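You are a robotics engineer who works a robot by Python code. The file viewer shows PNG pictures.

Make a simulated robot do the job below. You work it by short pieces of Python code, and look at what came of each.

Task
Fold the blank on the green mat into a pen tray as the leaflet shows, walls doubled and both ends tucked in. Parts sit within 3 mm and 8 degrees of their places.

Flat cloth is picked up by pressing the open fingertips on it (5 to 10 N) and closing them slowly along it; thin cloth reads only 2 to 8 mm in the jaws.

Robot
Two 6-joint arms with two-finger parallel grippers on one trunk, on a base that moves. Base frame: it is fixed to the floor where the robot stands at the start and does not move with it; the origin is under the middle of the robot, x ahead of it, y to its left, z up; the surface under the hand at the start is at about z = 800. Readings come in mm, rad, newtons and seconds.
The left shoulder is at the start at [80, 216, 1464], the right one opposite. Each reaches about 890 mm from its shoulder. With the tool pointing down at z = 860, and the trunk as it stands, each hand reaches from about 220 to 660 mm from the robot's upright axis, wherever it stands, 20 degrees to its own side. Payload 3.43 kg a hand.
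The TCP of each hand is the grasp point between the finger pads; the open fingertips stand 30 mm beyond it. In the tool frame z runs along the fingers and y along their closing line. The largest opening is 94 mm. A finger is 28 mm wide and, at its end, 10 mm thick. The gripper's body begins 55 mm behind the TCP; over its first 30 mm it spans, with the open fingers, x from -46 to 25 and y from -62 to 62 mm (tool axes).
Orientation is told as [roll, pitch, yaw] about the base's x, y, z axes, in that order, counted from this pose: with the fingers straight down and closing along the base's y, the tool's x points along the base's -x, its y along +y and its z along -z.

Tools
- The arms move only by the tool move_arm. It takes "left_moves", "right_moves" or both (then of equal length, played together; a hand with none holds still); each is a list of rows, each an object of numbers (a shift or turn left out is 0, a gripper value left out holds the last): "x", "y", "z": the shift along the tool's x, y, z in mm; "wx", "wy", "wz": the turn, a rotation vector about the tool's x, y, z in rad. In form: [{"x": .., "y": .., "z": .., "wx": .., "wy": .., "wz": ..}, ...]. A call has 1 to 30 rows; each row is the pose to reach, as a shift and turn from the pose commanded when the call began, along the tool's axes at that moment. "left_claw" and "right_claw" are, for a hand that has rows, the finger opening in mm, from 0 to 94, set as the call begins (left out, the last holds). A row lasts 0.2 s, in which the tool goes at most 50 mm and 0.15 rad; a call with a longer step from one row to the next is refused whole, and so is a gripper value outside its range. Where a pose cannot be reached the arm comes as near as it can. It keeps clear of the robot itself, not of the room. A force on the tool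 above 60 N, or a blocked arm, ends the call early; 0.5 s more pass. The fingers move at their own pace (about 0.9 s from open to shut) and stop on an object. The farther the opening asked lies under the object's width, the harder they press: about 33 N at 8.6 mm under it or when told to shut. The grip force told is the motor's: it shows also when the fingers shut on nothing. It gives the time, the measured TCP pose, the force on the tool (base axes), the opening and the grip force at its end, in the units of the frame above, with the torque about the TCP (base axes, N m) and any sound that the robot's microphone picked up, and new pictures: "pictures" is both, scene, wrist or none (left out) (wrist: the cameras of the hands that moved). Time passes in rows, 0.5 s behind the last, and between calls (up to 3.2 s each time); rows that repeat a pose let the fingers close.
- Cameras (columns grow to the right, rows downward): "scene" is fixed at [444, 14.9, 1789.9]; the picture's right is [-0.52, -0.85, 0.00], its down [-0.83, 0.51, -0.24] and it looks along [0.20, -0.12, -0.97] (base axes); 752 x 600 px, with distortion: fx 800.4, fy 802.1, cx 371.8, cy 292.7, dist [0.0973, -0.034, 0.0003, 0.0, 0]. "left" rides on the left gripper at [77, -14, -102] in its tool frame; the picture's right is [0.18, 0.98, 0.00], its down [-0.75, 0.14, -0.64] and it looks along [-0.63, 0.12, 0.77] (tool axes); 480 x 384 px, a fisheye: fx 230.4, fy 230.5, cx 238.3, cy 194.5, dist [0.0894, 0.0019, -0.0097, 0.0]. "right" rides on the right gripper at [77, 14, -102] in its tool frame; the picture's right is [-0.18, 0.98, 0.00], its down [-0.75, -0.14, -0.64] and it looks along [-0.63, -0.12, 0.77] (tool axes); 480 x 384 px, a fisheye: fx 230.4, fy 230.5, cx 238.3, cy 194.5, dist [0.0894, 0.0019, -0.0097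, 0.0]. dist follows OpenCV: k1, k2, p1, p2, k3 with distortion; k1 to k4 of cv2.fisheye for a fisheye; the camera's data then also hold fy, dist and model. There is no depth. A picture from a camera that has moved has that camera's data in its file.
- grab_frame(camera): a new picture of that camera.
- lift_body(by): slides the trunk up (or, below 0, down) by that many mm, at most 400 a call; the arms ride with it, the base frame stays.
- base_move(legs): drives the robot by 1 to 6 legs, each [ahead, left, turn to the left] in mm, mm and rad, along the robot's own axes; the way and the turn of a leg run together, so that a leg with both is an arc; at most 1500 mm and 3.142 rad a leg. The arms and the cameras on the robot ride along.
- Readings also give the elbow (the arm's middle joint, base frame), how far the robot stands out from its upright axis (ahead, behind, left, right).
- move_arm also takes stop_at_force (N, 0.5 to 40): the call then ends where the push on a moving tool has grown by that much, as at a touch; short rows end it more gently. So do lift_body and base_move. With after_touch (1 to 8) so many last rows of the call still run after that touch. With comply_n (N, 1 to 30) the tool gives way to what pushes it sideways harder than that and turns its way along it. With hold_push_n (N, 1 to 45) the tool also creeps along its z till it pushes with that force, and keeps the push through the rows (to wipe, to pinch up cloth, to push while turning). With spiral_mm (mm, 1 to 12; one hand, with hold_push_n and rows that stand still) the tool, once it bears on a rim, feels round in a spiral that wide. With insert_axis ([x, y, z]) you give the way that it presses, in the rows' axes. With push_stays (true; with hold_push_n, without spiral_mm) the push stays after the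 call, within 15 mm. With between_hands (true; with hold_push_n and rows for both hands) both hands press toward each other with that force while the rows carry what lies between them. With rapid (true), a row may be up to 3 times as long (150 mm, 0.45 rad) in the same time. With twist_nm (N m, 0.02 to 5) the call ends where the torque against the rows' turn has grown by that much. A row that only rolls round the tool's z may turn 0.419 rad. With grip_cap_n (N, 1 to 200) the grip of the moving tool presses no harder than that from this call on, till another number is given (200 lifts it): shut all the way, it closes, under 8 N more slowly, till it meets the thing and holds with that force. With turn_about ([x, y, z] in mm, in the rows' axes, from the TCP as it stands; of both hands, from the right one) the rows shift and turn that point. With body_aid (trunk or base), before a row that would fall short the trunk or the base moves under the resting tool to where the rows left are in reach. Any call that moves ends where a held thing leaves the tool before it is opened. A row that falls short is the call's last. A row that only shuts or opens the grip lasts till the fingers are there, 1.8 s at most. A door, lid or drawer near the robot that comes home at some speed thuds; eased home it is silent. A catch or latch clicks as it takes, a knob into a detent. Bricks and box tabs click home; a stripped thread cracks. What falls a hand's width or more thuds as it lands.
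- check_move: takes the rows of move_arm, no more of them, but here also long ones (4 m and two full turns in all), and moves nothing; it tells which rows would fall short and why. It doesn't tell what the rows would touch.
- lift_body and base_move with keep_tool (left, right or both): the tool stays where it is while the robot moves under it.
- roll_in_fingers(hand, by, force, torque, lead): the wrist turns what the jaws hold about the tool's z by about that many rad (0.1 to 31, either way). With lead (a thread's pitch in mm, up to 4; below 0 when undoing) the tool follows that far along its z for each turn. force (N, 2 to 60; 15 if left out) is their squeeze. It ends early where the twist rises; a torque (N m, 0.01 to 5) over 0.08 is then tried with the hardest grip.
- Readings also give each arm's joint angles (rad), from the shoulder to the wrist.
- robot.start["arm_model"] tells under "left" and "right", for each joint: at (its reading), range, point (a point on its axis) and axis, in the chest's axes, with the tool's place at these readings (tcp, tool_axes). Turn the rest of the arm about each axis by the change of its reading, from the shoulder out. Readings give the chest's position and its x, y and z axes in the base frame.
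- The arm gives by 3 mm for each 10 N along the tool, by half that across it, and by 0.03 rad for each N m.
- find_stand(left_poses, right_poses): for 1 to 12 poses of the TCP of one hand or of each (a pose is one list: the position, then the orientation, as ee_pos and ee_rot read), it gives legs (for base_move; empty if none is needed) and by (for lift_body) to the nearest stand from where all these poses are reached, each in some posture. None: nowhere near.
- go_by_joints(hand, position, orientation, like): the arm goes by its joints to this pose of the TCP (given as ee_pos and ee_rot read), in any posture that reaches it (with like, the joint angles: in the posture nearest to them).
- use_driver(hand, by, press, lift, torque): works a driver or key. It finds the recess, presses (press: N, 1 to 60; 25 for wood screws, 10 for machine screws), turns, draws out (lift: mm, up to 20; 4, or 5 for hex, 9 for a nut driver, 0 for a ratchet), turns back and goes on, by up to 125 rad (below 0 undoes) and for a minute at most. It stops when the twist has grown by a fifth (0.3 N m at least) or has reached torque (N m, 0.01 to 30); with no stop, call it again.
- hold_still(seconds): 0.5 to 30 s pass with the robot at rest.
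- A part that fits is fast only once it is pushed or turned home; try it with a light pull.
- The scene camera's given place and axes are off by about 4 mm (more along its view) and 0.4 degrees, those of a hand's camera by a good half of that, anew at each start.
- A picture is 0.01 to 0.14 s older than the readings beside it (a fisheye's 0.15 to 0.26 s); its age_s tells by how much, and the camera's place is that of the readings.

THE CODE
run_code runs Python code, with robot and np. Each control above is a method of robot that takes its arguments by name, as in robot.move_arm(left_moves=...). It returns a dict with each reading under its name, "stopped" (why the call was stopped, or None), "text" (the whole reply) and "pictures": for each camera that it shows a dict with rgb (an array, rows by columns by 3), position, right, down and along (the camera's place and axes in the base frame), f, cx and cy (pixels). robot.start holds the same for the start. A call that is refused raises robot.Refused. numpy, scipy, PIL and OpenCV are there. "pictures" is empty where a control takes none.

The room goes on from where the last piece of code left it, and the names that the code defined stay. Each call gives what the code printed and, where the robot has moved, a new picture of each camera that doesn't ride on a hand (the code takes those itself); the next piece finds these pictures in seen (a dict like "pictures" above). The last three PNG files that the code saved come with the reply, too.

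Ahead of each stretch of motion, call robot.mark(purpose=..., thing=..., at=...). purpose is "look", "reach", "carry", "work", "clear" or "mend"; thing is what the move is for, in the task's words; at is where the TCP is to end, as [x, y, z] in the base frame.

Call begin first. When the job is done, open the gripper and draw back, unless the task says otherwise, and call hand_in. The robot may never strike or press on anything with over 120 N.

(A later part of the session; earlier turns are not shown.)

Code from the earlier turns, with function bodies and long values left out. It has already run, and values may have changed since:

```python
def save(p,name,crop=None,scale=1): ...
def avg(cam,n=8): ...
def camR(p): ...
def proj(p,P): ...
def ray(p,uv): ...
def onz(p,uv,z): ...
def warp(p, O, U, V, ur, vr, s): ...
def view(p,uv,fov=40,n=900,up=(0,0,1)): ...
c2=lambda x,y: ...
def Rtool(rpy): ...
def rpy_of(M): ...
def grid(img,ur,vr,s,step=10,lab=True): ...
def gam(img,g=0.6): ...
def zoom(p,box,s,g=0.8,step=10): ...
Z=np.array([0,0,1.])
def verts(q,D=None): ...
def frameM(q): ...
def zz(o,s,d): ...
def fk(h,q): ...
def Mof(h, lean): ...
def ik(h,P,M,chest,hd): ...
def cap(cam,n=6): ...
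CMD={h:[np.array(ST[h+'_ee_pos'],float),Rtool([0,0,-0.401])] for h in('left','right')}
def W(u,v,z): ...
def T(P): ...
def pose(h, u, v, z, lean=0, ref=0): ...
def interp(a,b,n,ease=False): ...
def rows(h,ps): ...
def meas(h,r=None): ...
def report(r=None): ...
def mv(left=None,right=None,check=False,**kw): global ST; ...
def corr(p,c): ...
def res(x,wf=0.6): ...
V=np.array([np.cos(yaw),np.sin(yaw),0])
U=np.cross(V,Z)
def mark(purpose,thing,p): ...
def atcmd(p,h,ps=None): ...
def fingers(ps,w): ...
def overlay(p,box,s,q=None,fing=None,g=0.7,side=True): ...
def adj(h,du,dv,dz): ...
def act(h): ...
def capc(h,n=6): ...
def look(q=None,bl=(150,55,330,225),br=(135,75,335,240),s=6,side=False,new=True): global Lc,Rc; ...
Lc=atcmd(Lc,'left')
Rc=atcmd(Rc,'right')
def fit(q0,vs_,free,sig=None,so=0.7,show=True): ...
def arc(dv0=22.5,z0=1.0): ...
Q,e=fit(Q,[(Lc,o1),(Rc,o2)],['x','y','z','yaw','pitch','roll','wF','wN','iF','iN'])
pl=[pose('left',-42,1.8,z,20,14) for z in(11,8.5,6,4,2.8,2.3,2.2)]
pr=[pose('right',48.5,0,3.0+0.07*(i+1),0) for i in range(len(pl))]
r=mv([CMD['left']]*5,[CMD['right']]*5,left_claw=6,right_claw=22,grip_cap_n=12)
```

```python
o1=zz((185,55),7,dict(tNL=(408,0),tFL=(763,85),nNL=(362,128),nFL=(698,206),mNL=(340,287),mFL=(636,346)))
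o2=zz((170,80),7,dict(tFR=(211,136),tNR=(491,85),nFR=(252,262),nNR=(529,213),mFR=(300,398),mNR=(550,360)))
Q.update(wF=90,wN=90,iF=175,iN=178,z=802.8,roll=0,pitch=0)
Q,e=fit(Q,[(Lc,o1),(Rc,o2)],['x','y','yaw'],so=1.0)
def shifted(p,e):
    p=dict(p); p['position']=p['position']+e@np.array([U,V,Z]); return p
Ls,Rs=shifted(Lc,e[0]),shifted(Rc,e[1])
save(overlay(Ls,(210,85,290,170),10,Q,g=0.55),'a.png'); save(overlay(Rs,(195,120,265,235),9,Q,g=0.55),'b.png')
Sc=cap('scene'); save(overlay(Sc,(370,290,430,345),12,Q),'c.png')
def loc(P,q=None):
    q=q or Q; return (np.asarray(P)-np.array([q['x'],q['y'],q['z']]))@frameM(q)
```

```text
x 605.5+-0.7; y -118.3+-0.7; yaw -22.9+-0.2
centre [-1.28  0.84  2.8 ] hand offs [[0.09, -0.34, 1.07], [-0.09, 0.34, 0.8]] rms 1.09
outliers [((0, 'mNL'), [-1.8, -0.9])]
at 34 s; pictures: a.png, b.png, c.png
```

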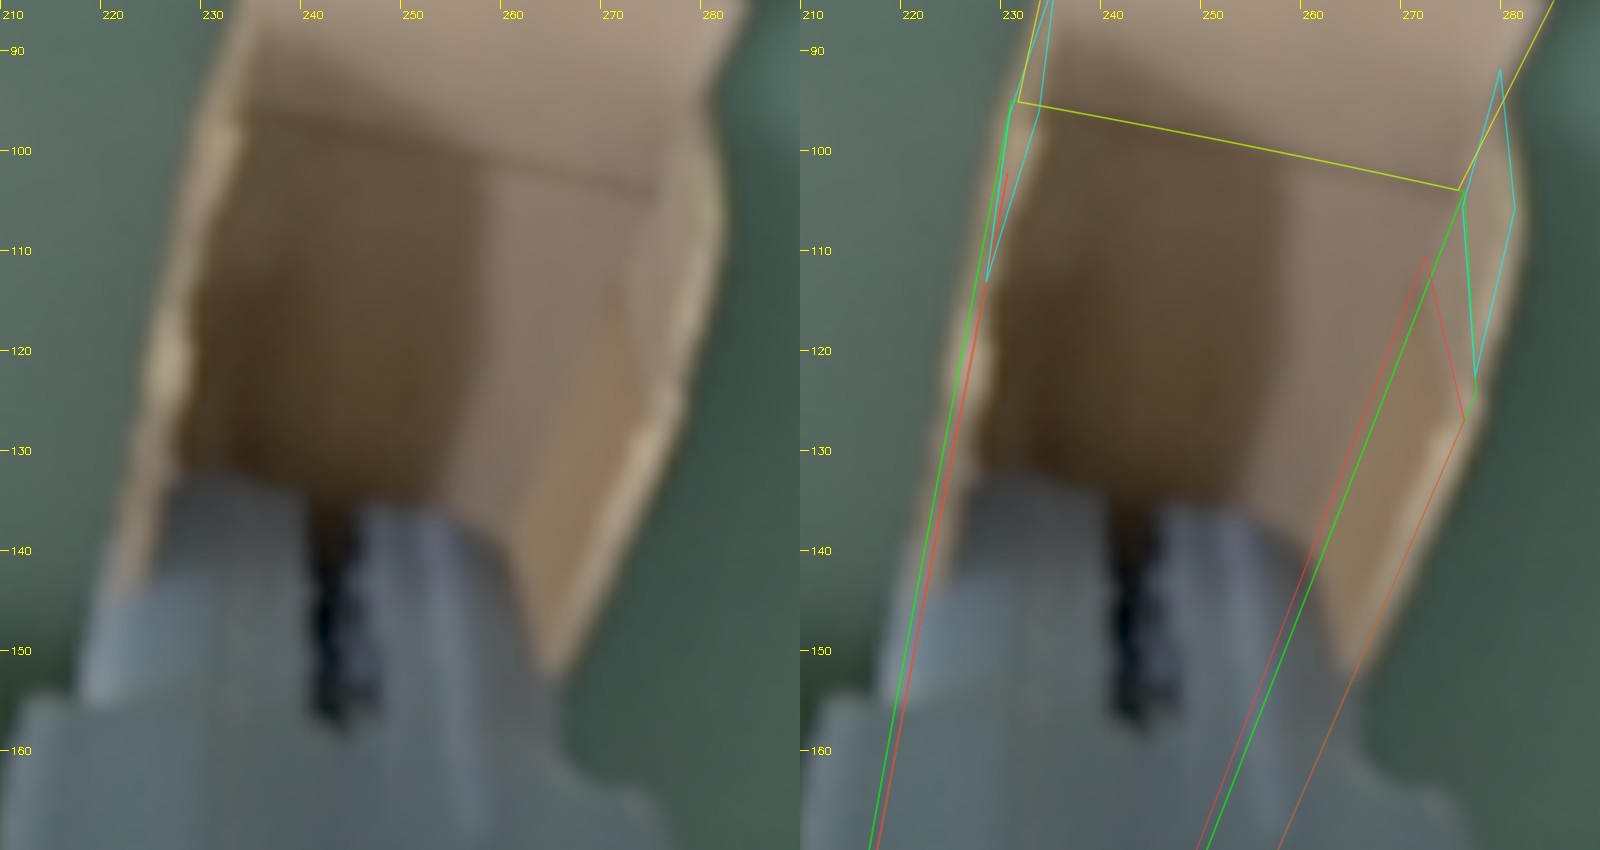

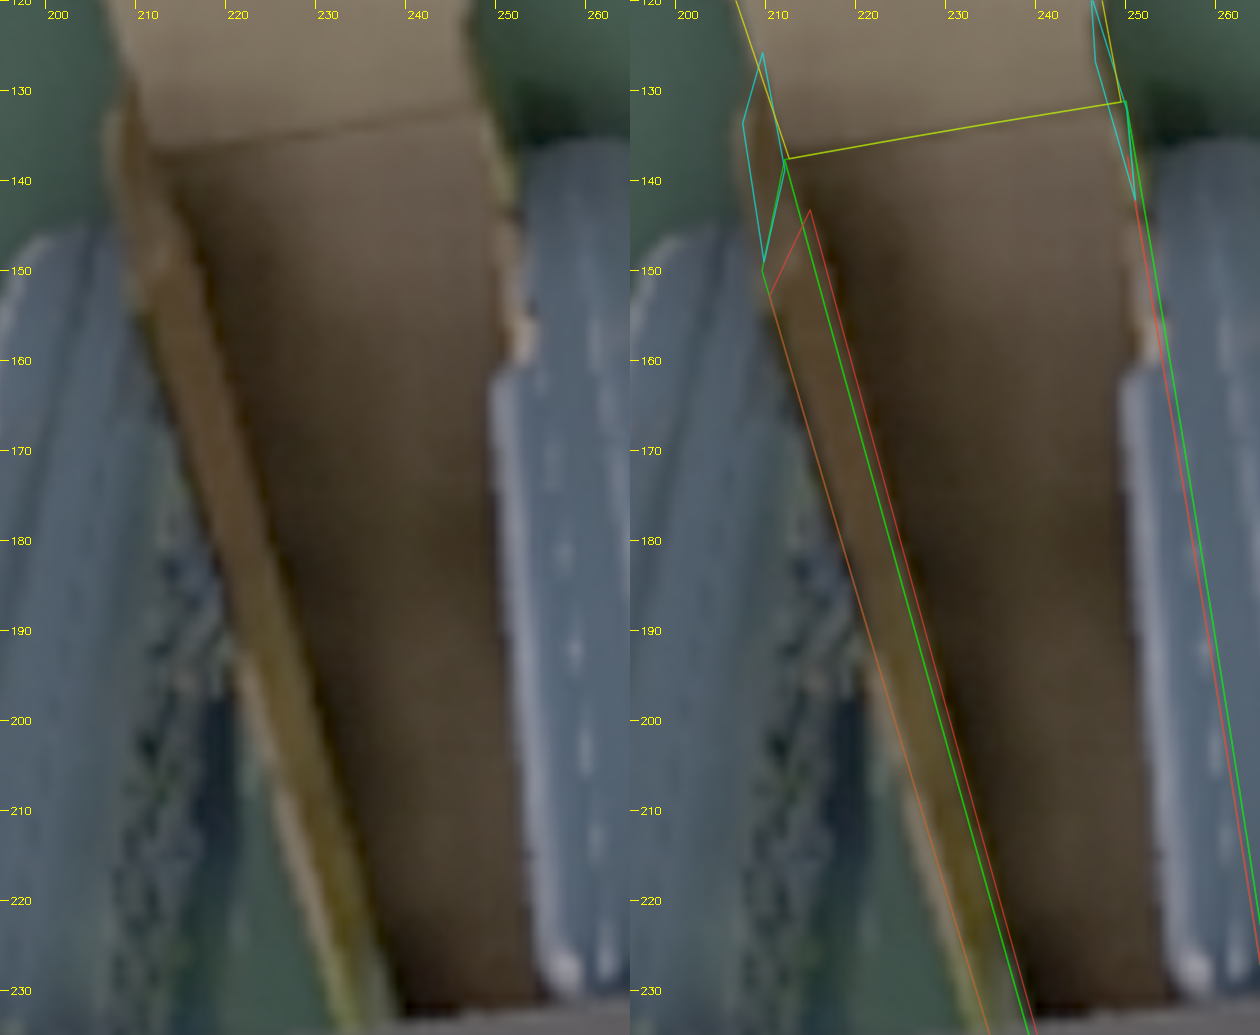

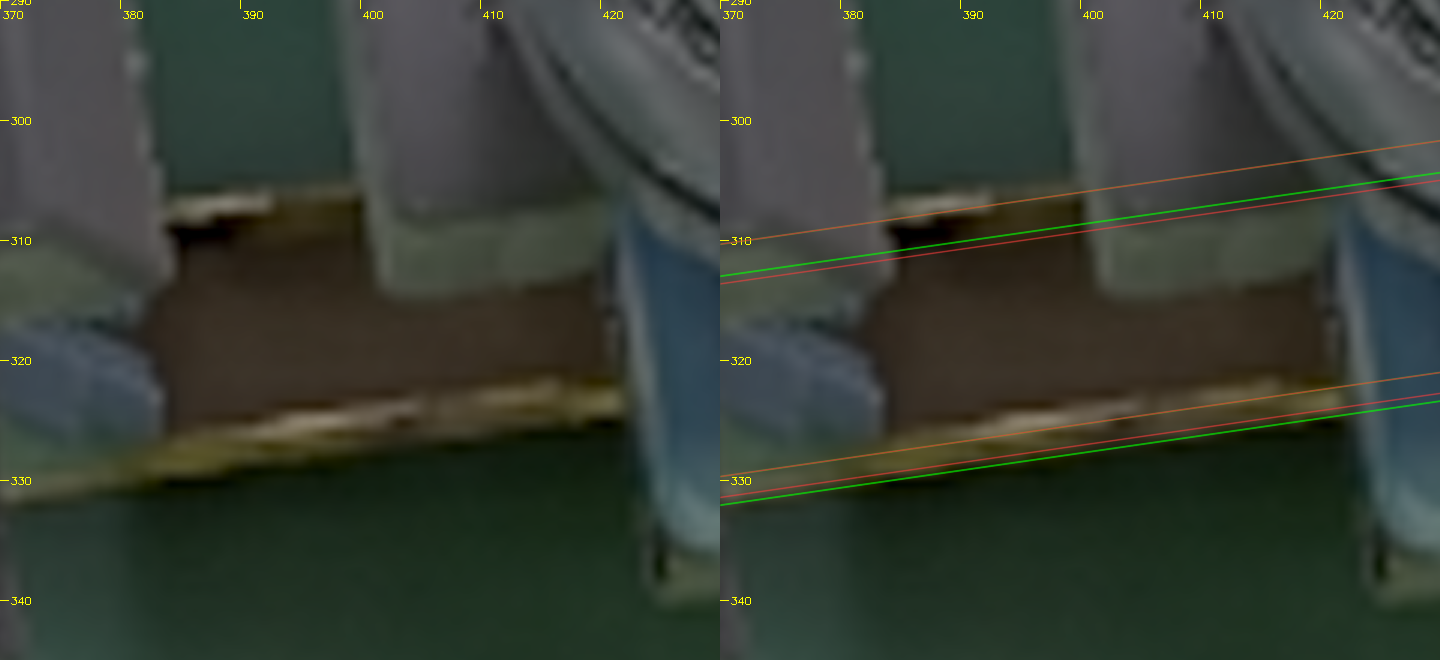

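```python
pl=[pose('left',u,v,z,20,14) for u,v,z in((-42,1.7,2.4),(-42,1.5,2.7),(-42,1.3,3.1),(-42,1.1,3.8),(-42,1,7),(-42,1,13),(-43,1,19),(-47,1,24),(-52,1,27))]
mark('reach','ears at the left end',pl[-1])
r=mv(pl,None,left_claw=0); look(None,bl=(185,55,305,205),br=(170,80,290,235),s=7)
```

```text
t 36.9 stopped None {"left joints allow a turn about the tool's z of": [1.396, -2.793]}
  left tip [-40.23   1.18  30.61] err [-1.39  0.18 -1.18] rot [ 0.27  0.   -0.47] F [-1.28 -0.32 -0.6 ] w 0.1 g 25.6
  right tip [47.36  1.    3.5 ] err [-1.14  1.    0.01] rot [ 0.11  0.23 -0.2 ] F [0.78 0.22 1.1 ] w 24.0 g 5.1
cam off [-1.21  1.1   0.41] [-0.11  0.49  0.01]
at 37 s; pictures: scene, a.png, b.png
```

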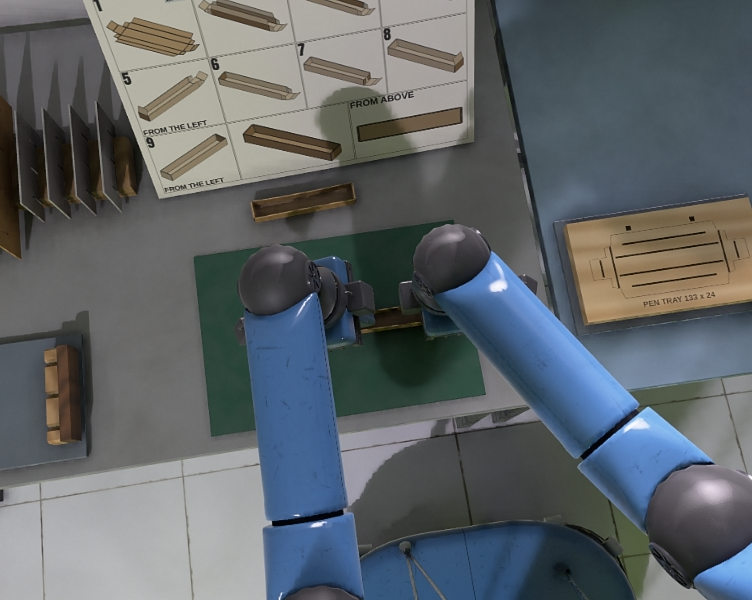

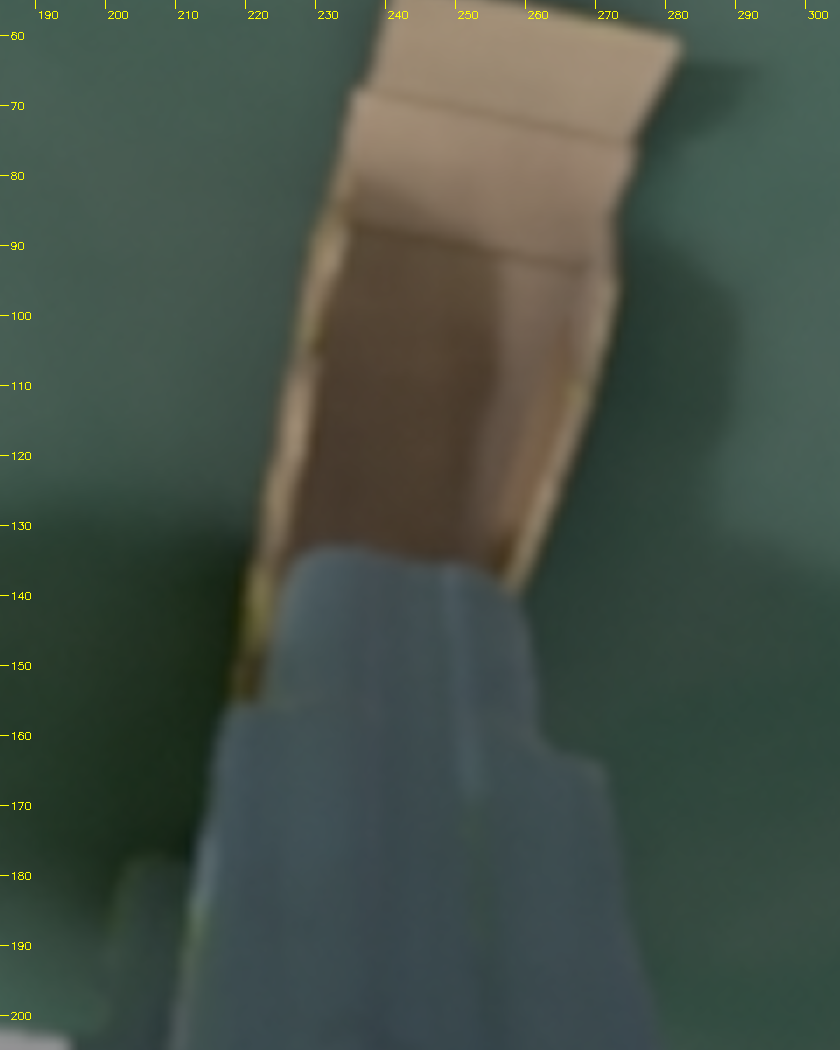

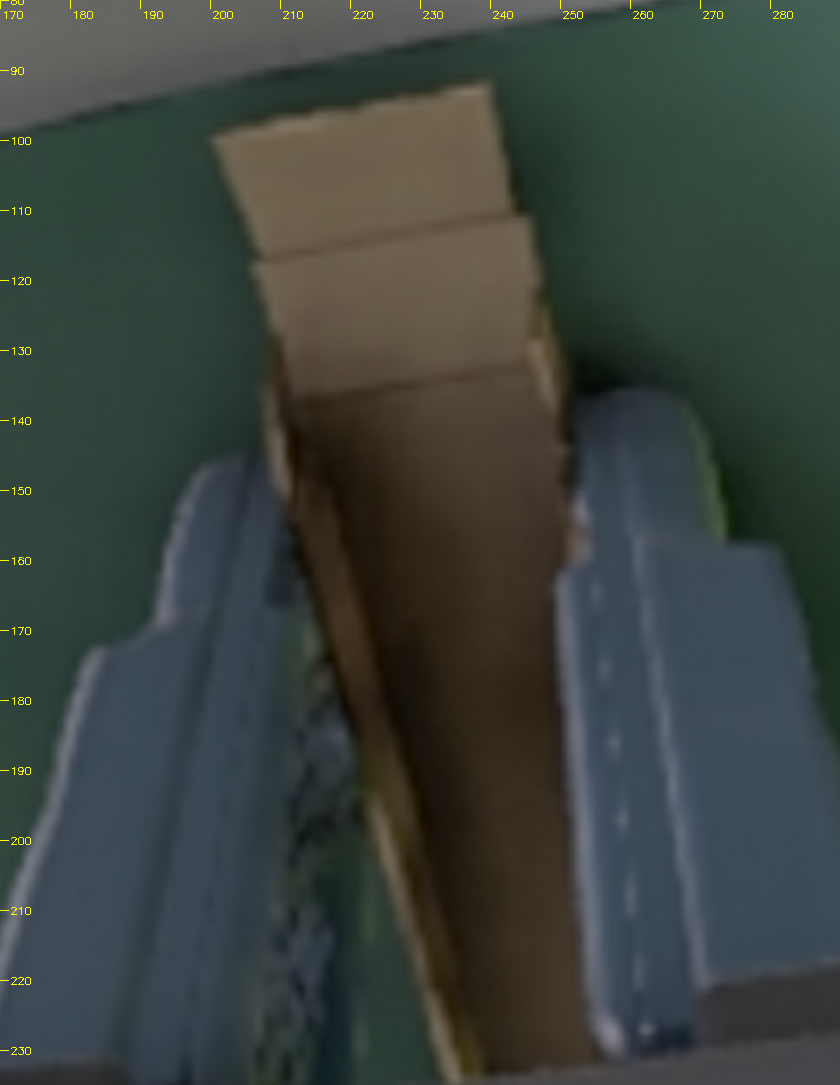

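```python
mark('work','ease the hold to see whether the long walls stand',CMD['right'])
r=mv(None,[CMD['right']]*2,right_claw=40); look(None,bl=(185,55,305,205),br=(170,80,290,235),s=7)
```

```text
t 37.9 stopped None {'left_mean force': [-0.11, -0.09, -0.02], 'right_mean force': [-0.33, 0.07, 1.08], "right joints allow a turn about the tool's z of": [4.014, -1.92]}
  left tip [-40.07   1.68  30.49] err [-1.23  0.68 -1.3 ] rot [ 0.22  0.12 -0.49] F [-0.59 -0.14 -1.5 ] w 0.1 g 25.9
  right tip [47.39  1.31  3.6 ] err [-1.11  1.31  0.11] rot [ 0.11  0.11 -0.2 ] F [-0.79  0.32 -0.1 ] w 40.0 g 0.1
cam off [-0.96  1.53  0.41] [-0.22  0.77  0.11]
at 38 s; pictures: scene, a.png, b.png
```

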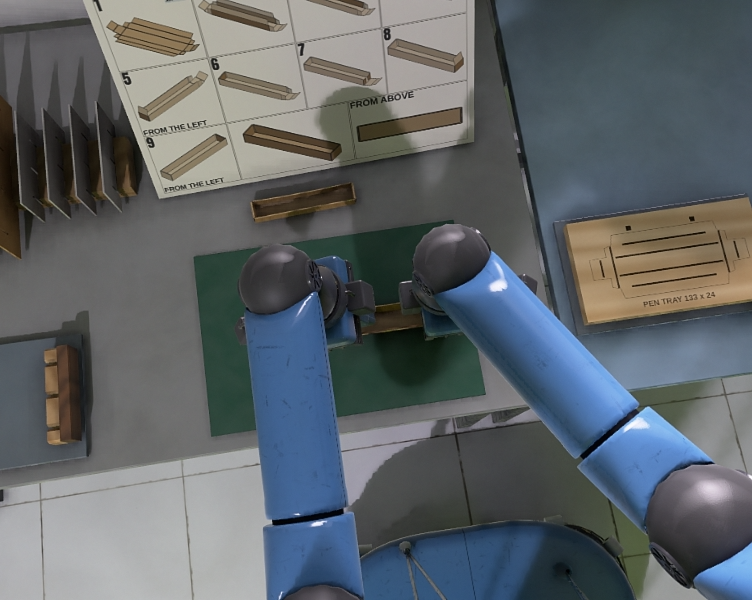

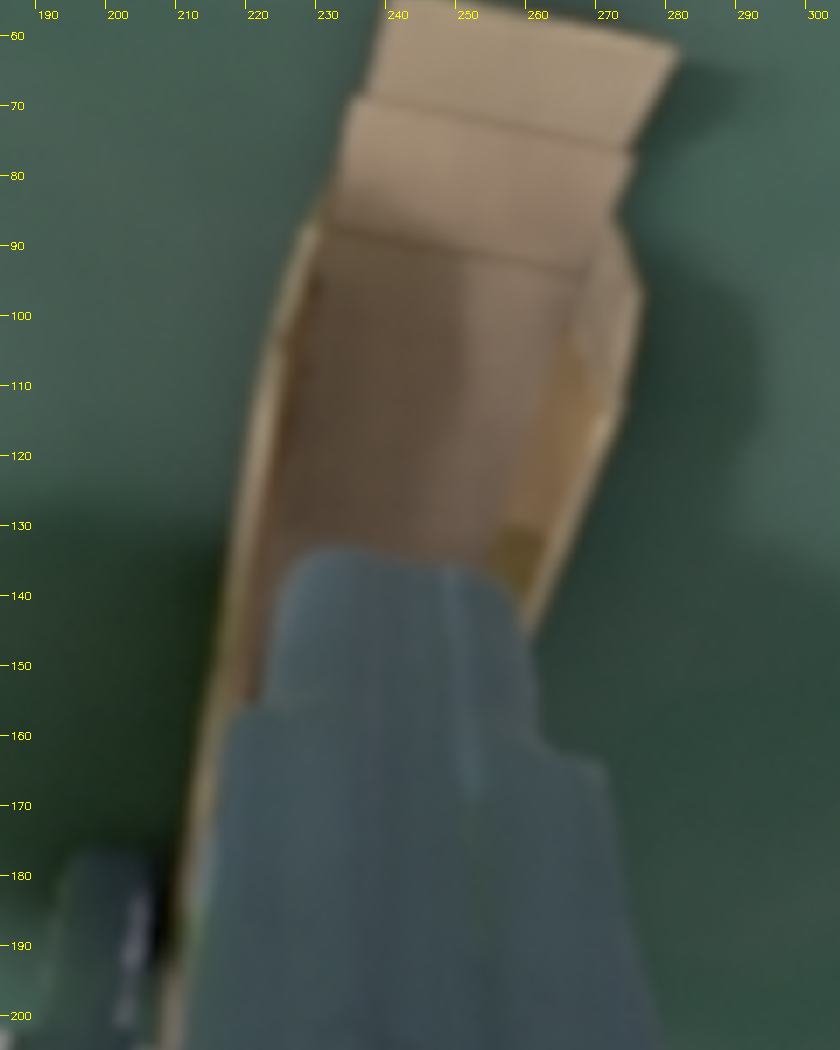

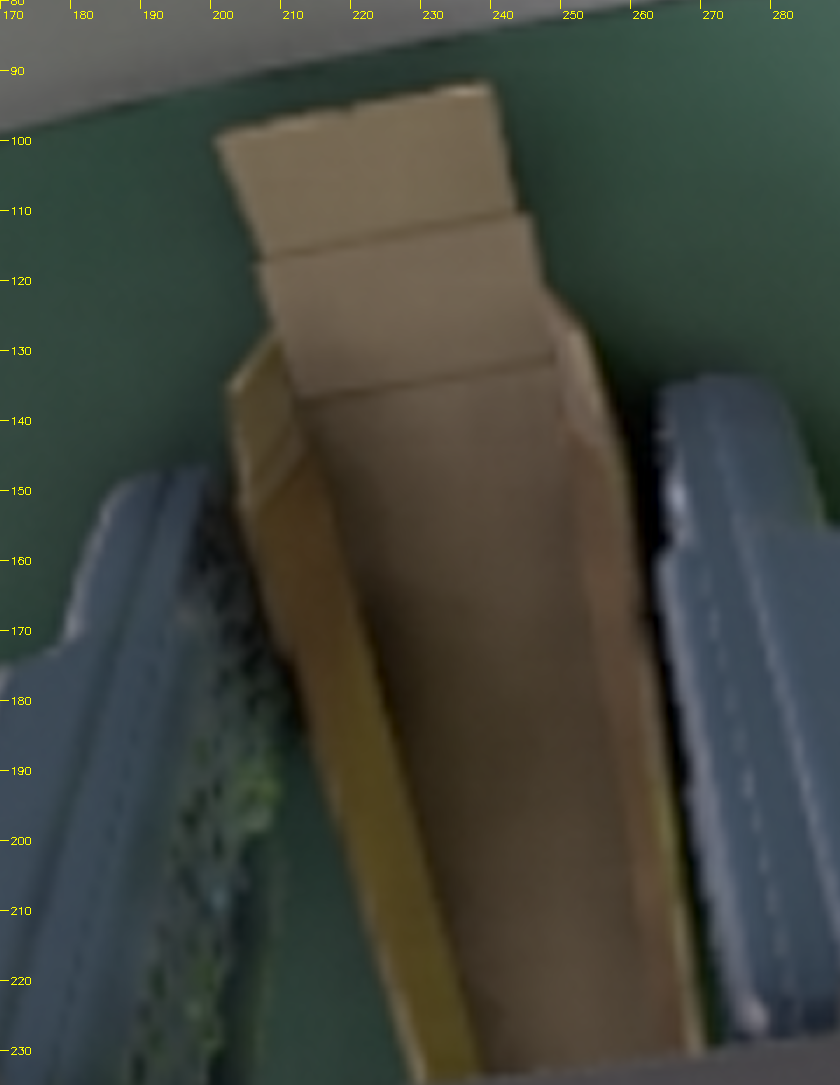

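```python
o1=zz((185,55),7,dict(tFL=(680,48),nNL=(352,94),nFL=(637,155),mNL=(324,225),mFL=(585,274),e1NL=(312,222),e1FL=(640,290),wNL=(277,345),wFL=(618,408)))
o2=zz((170,80),7,dict(tFR=(213,136),tNR=(492,83),nFR=(255,262),nNR=(531,212),mFR=(300,400),mNR=(556,358),e1FR=(233,388),e1NR=(578,330),wFR=(246,495),wNR=(616,440)))
Q,e=fit(Q,[(Lc,o1),(Rc,o2)],['x','y','yaw','wF','wN'],so=1.0)
Ls,Rs=shifted(Lc,e[0]),shifted(Rc,e[1]); Q.update(iF=176,iN=176)
save(overlay(Ls,(205,75,285,160),10,Q,g=0.55),'a.png'); save(overlay(Rs,(195,115,275,235),9,Q,g=0.55),'b.png')
```

```text
x 604.6+-0.7; y -118.3+-0.7; yaw -22.9+-0.2; wF 79.9+-0.7; wN 80.1+-0.7
centre [-0.94 -0.    2.8 ] hand offs [[0.27, -0.54, -0.94], [-0.27, 0.54, -1.15]] rms 1.27
outliers [((0, 'tFL'), [0.0, 1.5]), ((0, 'wNL'), [-0.9, -2.1]), ((0, 'wFL'), [1.0, -1.4]), ((1, 'e1NR'), [-1.1, -0.7])]
at 38 s; pictures: a.png, b.png
```

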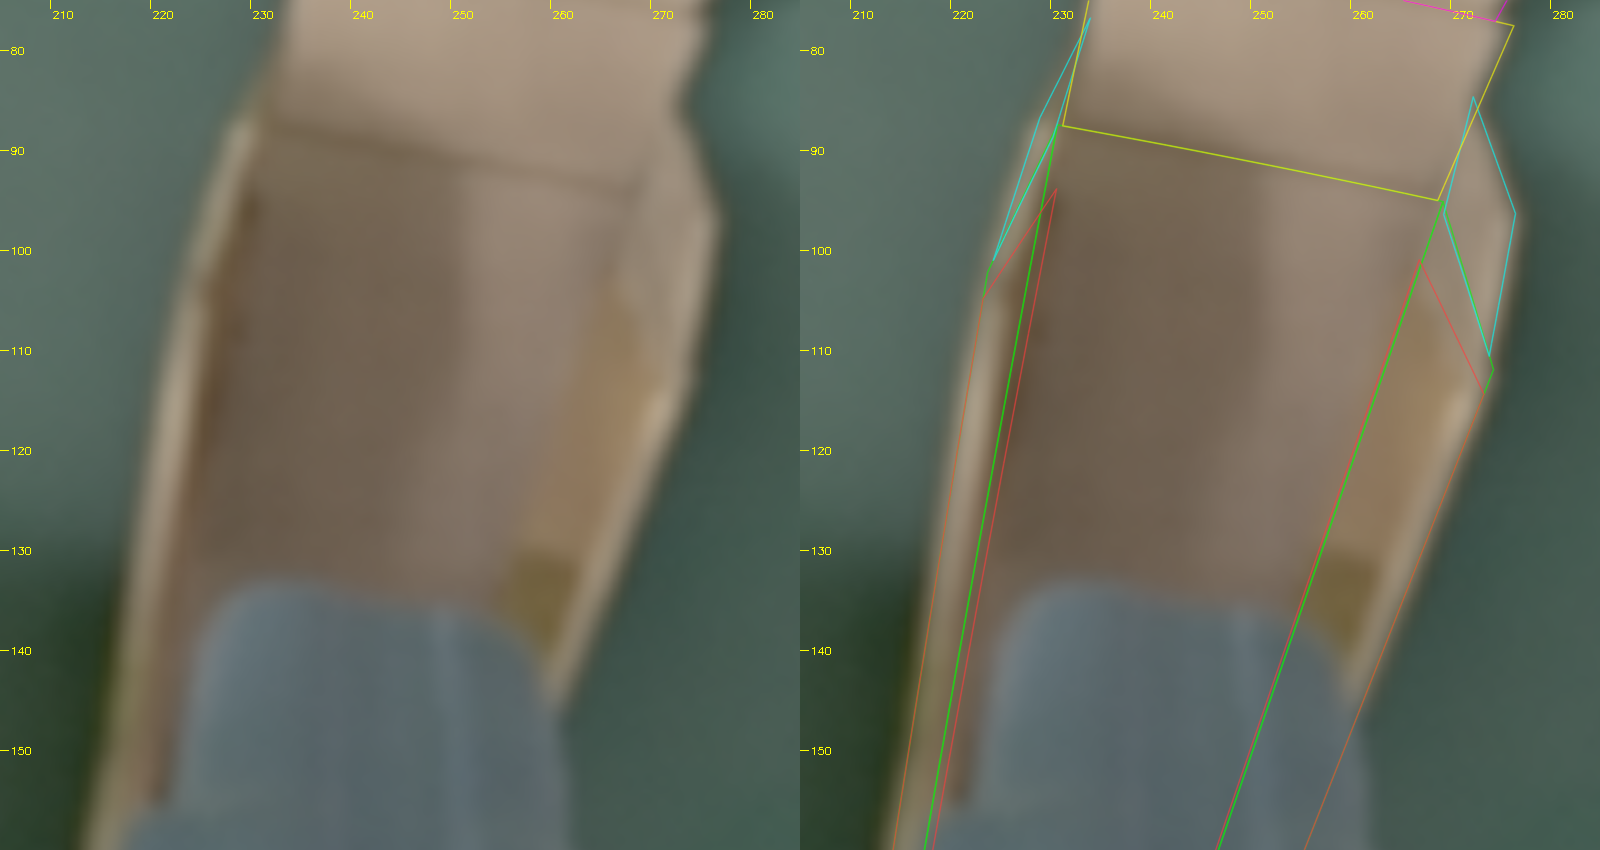

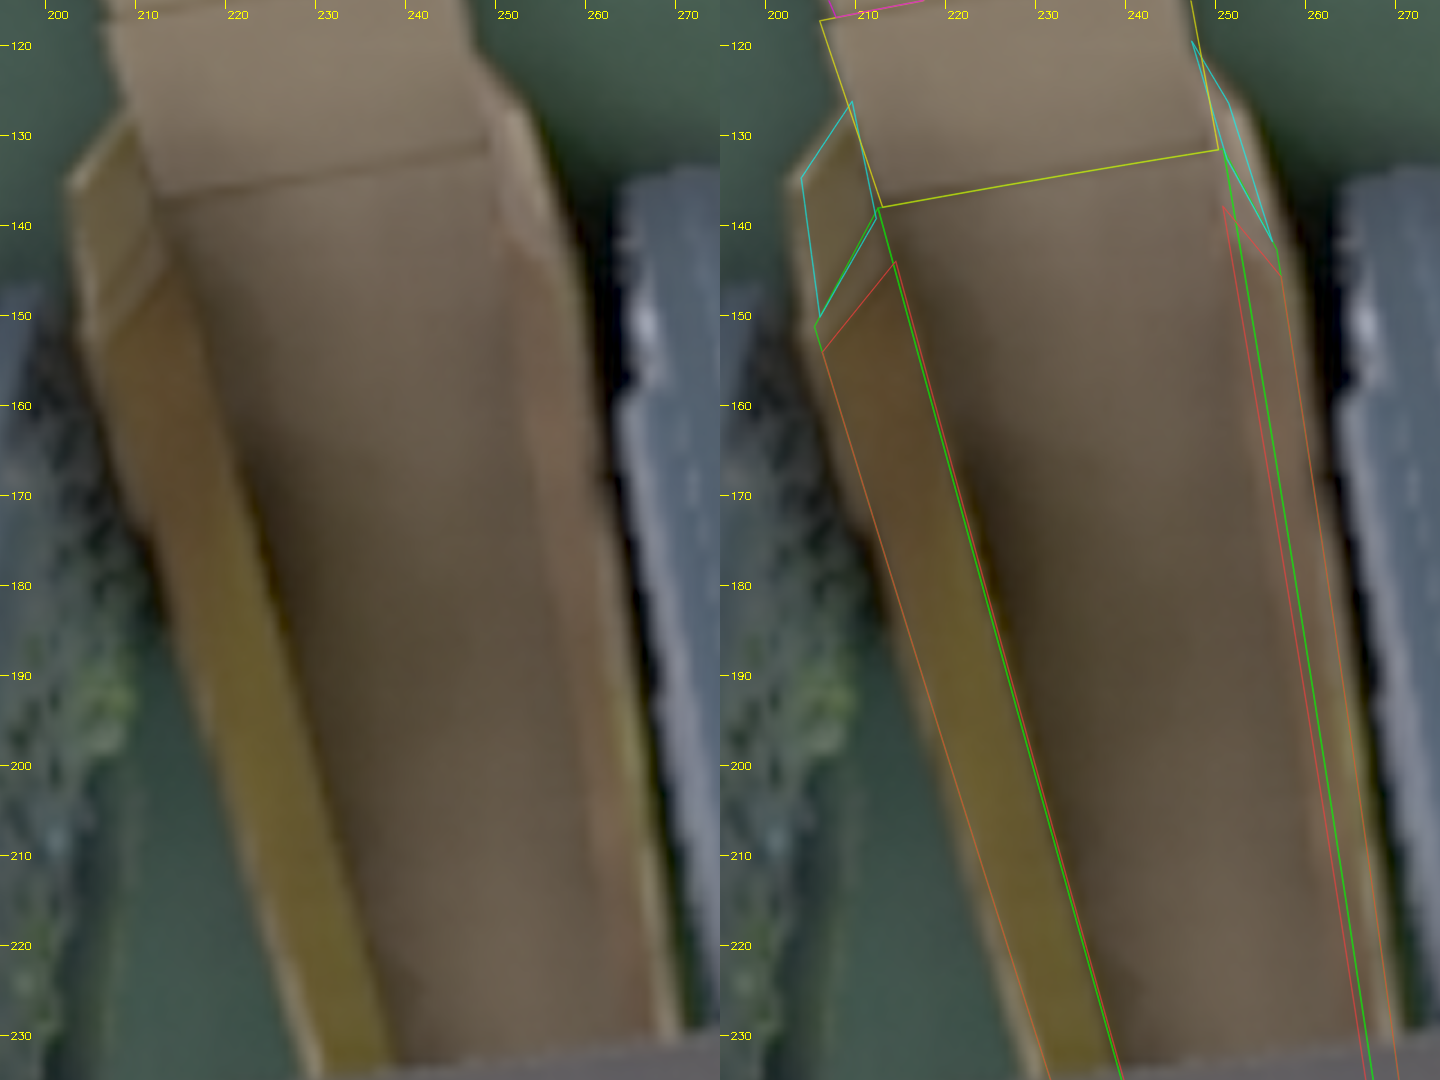

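```python
pr=[pose('right',44,-0.5,z,0) for z in(7,10.5,11.6)]; pr[0]=pose('right',46.5,-0.2,7,0)
mark('work','overbend the long walls so they stand square',pr[-1])
r=mv(None,pr,right_claw=32)
r=mv(None,[pr[-1]]*8,right_claw=19.5); look(None,bl=(195,55,295,185),br=(180,80,280,210),s=7)
La,Ra=Lc,Rc
r=mv(None,[pr[-1]]*2,right_claw=36); look(None,bl=(195,55,295,185),br=(180,80,280,210),s=7)
save(np.hstack([zoom(La,(195,55,295,185),7,.7),zoom(Lc,(195,55,295,185),7,.7)]),'a.png')
save(np.hstack([zoom(Ra,(180,80,280,210),7,.7),zoom(Rc,(180,80,280,210),7,.7)]),'b.png')
```

```text
t 39.3 stopped None {"right joints allow a turn about the tool's z of": [4.014, -1.92]}
  left tip [-40.04   1.58  30.49] err [-1.19  0.58 -1.3 ] rot [ 0.22  0.12 -0.49] F [ 0.13 -0.05 -0.2 ] w 0.1 g 25.9
  right tip [43.93  0.51 10.1 ] err [-0.07  1.01 -1.5 ] rot [ 0.11  0.11 -0.2 ] F [-0.78 -0.22  0.7 ] w 30.9 g 0.0
t 41.6 stopped None {'left_mean force': [0.08, -0.02, 0.08], 'right_mean force': [0.09, -0.02, 0.17], "right joints allow a turn about the tool's z of": [4.014, -1.92]}
  left tip [-40.04   1.58  30.49] err [-1.19  0.58 -1.3 ] rot [ 0.22  0.12 -0.49] F [-0.24 -0.21 -0.5 ] w 0.1 g 25.6
  right tip [44.14  0.21 10.3 ] err [ 0.14  0.71 -1.3 ] rot [ 0.    0.11 -0.2 ] F [0.51 0.86 0.3 ] w 18.9 g 0.1
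cam off [-0.96  1.53  0.31] [ 0.12  0.83 -1.6 ]
t 42.6 stopped None {'left_mean force': [-0.09, 0.05, -0.08], 'right_mean force': [0.13, -0.16, 0.1], "right joints allow a turn about the tool's z of": [4.014, -1.92]}
  left tip [-40.04   1.58  30.49] err [-1.19  0.58 -1.3 ] rot [ 0.22  0.12 -0.49] F [ 0.16  0.39 -0.1 ] w 0.1 g 25.5
  right tip [44.16  0.44  9.9 ] err [ 0.16  0.94 -1.7 ] rot [ 0.    0.11 -0.2 ] F [-0.46 -0.19 -0.4 ] w 35.8 g 0.1
cam off [-0.96  1.53  0.31] [ 0.05  1.01 -1.9 ]
at 43 s; pictures: scene, a.png, b.png
```

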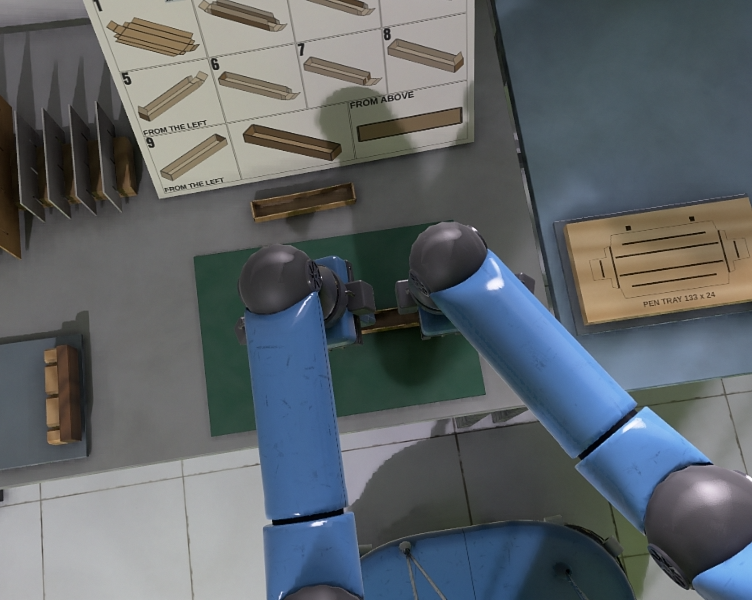

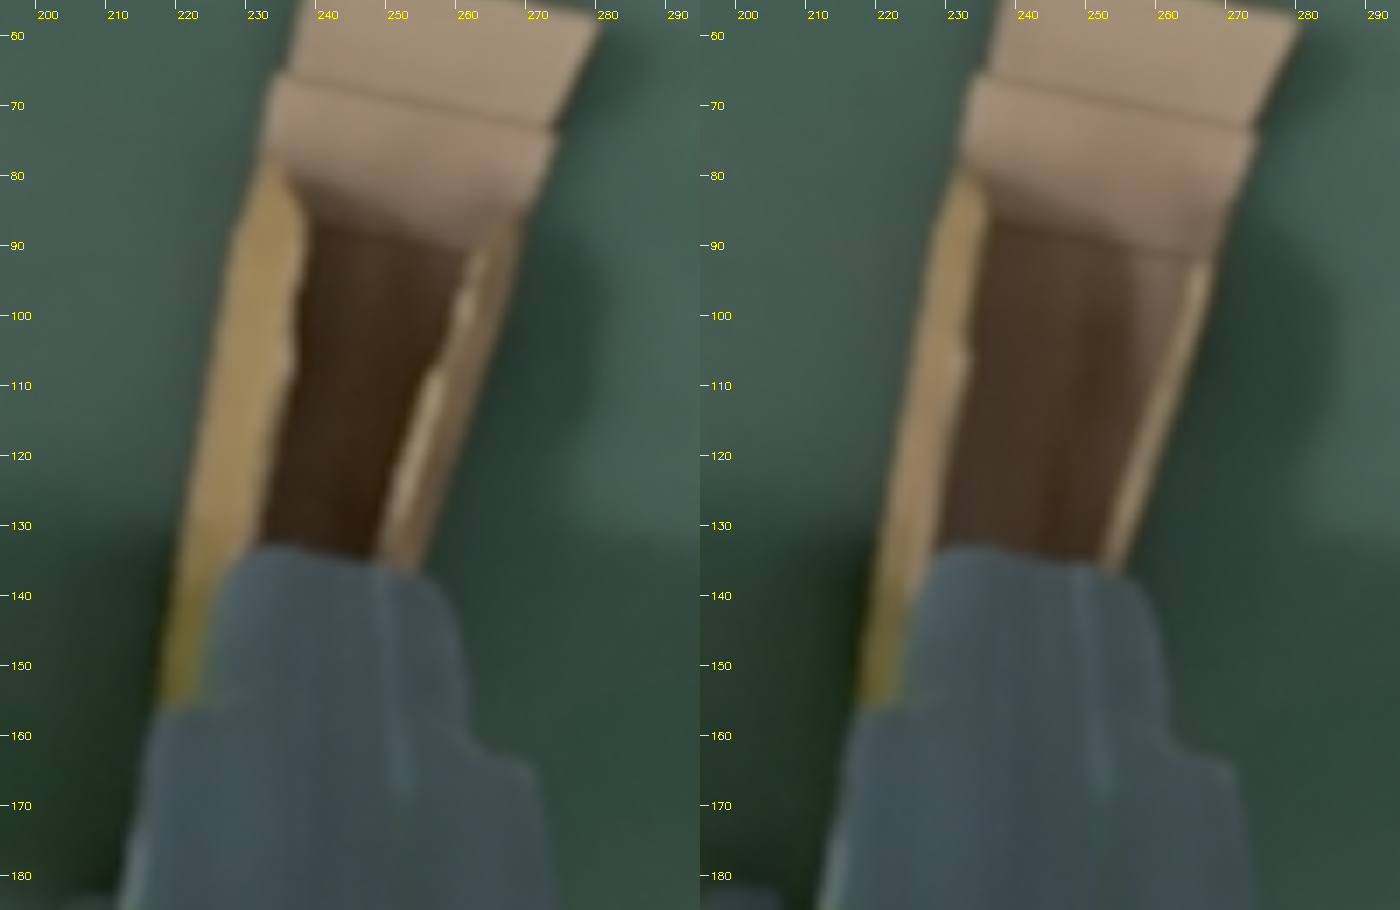

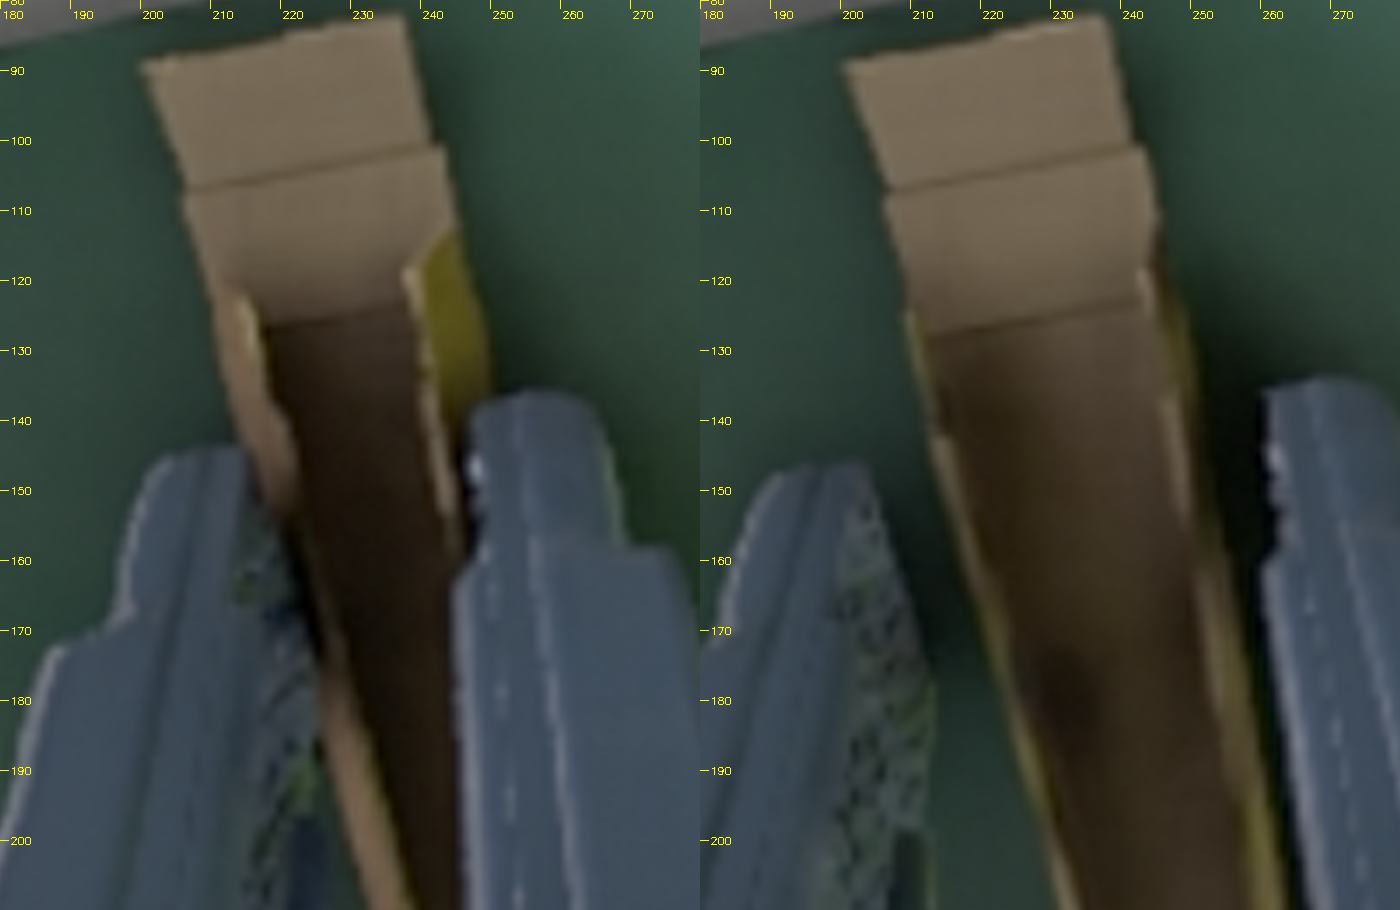

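```python
def f2(d): return {k:(v[0]-700,v[1]) for k,v in d.items()}
o1=zz((195,55),7,dict(tFL=(603,22),nNL=(275,72),nFL=(560,133),e1NL=(303,205),e1FL=(480,255),wNL=(283,340),wFL=(443,372)))
o2=zz((180,80),7,dict(tFR=(140,63),tNR=(403,13),nFR=(181,193),nNR=(443,146),e1FR=(243,295),e1NR=(410,265),wFR=(275,410),wNR=(430,385)))
Qa,e=fit(Q,[(La,o1),(Ra,o2)],['x','y','yaw','wF','wN'],so=1.0)
o1=zz((195,55),7,f2(dict(tFL=(1301,22),nNL=(974,73),nFL=(1259,133),e1NL=(982,205),e1FL=(1207,262),wNL=(957,335),wFL=(1172,378))))
o2=zz((180,80),7,f2(dict(tFR=(840,63),tNR=(1105,13),nFR=(882,195),nNR=(1144,146),e1FR=(913,312),e1NR=(1141,270),wFR=(935,432),wNR=(1171,390))))
Q,e=fit(Q,[(Lc,o1),(Rc,o2)],['x','y','yaw','wF','wN'],so=1.0)
```

```text
x 604.7+-0.7; y -116.3+-0.7; yaw -22.7+-0.3; wF 111.1+-0.7; wN 108.8+-0.8
centre [-2.81 -0.73  2.8 ] hand offs [[0.97, -0.09, -2.83], [-0.97, 0.09, -2.19]] rms 1.66
outliers [((0, 'tFL'), [0.0, 1.7]), ((0, 'nNL'), [-1.3, 0.7]), ((0, 'wNL'), [-0.2, -1.6]), ((0, 'wFL'), [0.9, -1.9]), ((1, 'tFR'), [-0.1, 1.6]), ((1, 'wFR'), [-0.8, -1.0]), ((1, 'wNR'), [-0.1, -1.2])]
x 604.4+-0.7; y -116.7+-0.7; yaw -22.7+-0.3; wF 100.1+-0.7; wN 99.1+-0.7
centre [-2.29 -0.8   2.8 ] hand offs [[0.79, -0.29, -1.41], [-0.79, 0.29, -4.33]] rms 1.84
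outliers [((0, 'tFL'), [0.0, 1.7]), ((0, 'wNL'), [-0.8, -1.5]), ((0, 'wFL'), [1.6, -1.4]), ((1, 'tFR'), [-0.3, 1.9]), ((1, 'tNR'), [0.9, 1.1]), ((1, 'nNR'), [1.3, 0.2]), ((1, 'wFR'), [0.1, -1.6]), ((1, 'wNR'), [-1.0, -1.3])]
at 43 s; pictures: none, as the robot has not moved
```

```python
Lx=atcmd(Lc,'left',pose('left',-42,1.6,13,20,14)); Rx=atcmd(Rc,'right',pose('right',48.5,0,3.0,0))
o1=zz((185,55),7,dict(i1NL=(401,300),i1FL=(530,322),nNL=(357,62),nFL=(680,128),mFL=(620,268),tFL=(731,8),e1FL=(684,292)))
o2=zz((170,80),7,dict(i1FR=(347,458),i1NR=(497,443),tFR=(199,136),tNR=(474,83),nFR=(241,262),nNR=(516,212),e1FR=(222,395)))
qq=dict(Q,wF=80,wN=80,iF=140,iN=140)
qq,e=fit(qq,[(Lx,o1),(Rx,o2)],['x','y','yaw','wF','wN','iF','iN'],so=0.7)
vs=verts(qq)
for k in('i0FL','i1FL','i0NL','i1NL'): print(k,T(vs[k])-e[0]-np.array([0,1.6,13]))
P,M=act('left')
save(grid(gam(warp(Lc,P+M[:,0]*14,M[:,1],-M[:,2],(-20,20),(-35,5),20)),(-20,20),(-35,5),20,5),'a.png')
```

```text
x 605.1+-0.5; y -118.6+-0.5; yaw -22.7+-0.2; wF 79.0+-1.0; wN 77.3+-2.3; iF 150.1+-1.3; iN 146.0+-1.2
centre [-0.85  0.59  2.8 ] hand offs [[0.22, -0.19, 0.56], [-0.22, 0.19, -0.96]] rms 1.26
outliers [((0, 'i1NL'), [-1.4, 0.3]), ((0, 'e1FL'), [0.3, -1.8]), ((1, 'i1FR'), [1.2, -0.3]), ((1, 'i1NR'), [-1.6, -0.7])]
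i0FL [-65.49  14.2    4.39]
i1FL [-64.46   5.22  -5.96]
i0NL [-65.49 -16.25   4.3 ]
i1NL [-64.46  -6.28  -5.11]
at 43 s; pictures: a.png
```

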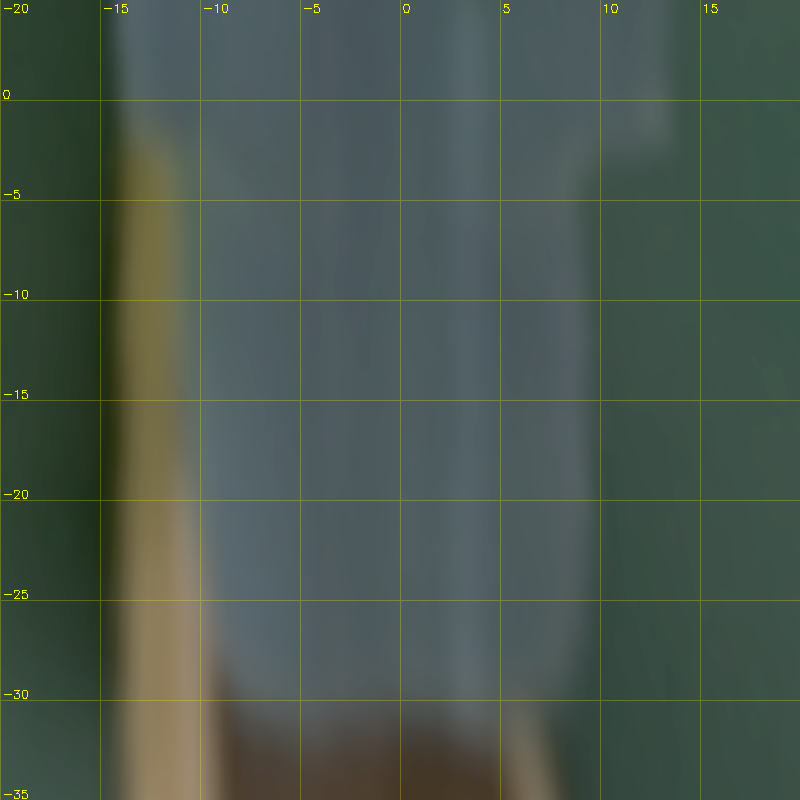

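```python
pr=[pose('right',44,v,z,0) for v,z in((-0.8,17),(-1.2,23),(-6,26),(-16,27),(-23,26),(-24.1,23),(-24.1,17),(-24.1,10),(-24.1,5),(-24.1,2.5),(-24.1,1.4))]
pl=[pose('left',u,v,z,20,14) for u,v,z in((-51,-2,27),(-49,-8,27),(-47,-15,27),(-45,-21,27),(-44,-23,26),(-44,-23.1,24),(-44,-23.1,20),(-44,-23.1,15),(-44,-23.1,12),(-44,-23.1,11),(-44,-22.5,11))]
pl+=[pose('left',-44,-23.1+d,11,20,14) for d in(3,5.5,7,7.5,7.5,7.5,5,1,-1.5)]; pr+=[pr[-1]]*9
mark('mend','set the overbent long walls back to upright',pl[-1])
r=mv(pl,pr,left_claw=36); look(None,bl=(215,55,335,205),br=(140,80,260,235),s=7)
```

```text
t 47.4 stopped None {"left joints allow a turn about the tool's z of": [1.396, -2.443], "right joints allow a turn about the tool's z of": [4.014, -1.92]}
  left tip [-31.7  -25.06  14.49] err [-0.86 -0.46 -1.3 ] rot [ 0.22  0.12 -0.49] F [ 0.14 -0.59  0.1 ] w 35.6 g 0.0
  right tip [ 43.65 -22.88   4.5 ] err [-0.35  1.22  3.1 ] rot [ 0.17  0.11 -0.2 ] F [ 0.31 -0.74  3.3 ] w 36.0 g 0.0
cam off [-0.6   1.47 -0.19] [-1.21  0.93  0.65]
at 47 s; pictures: scene, a.png, b.png
```

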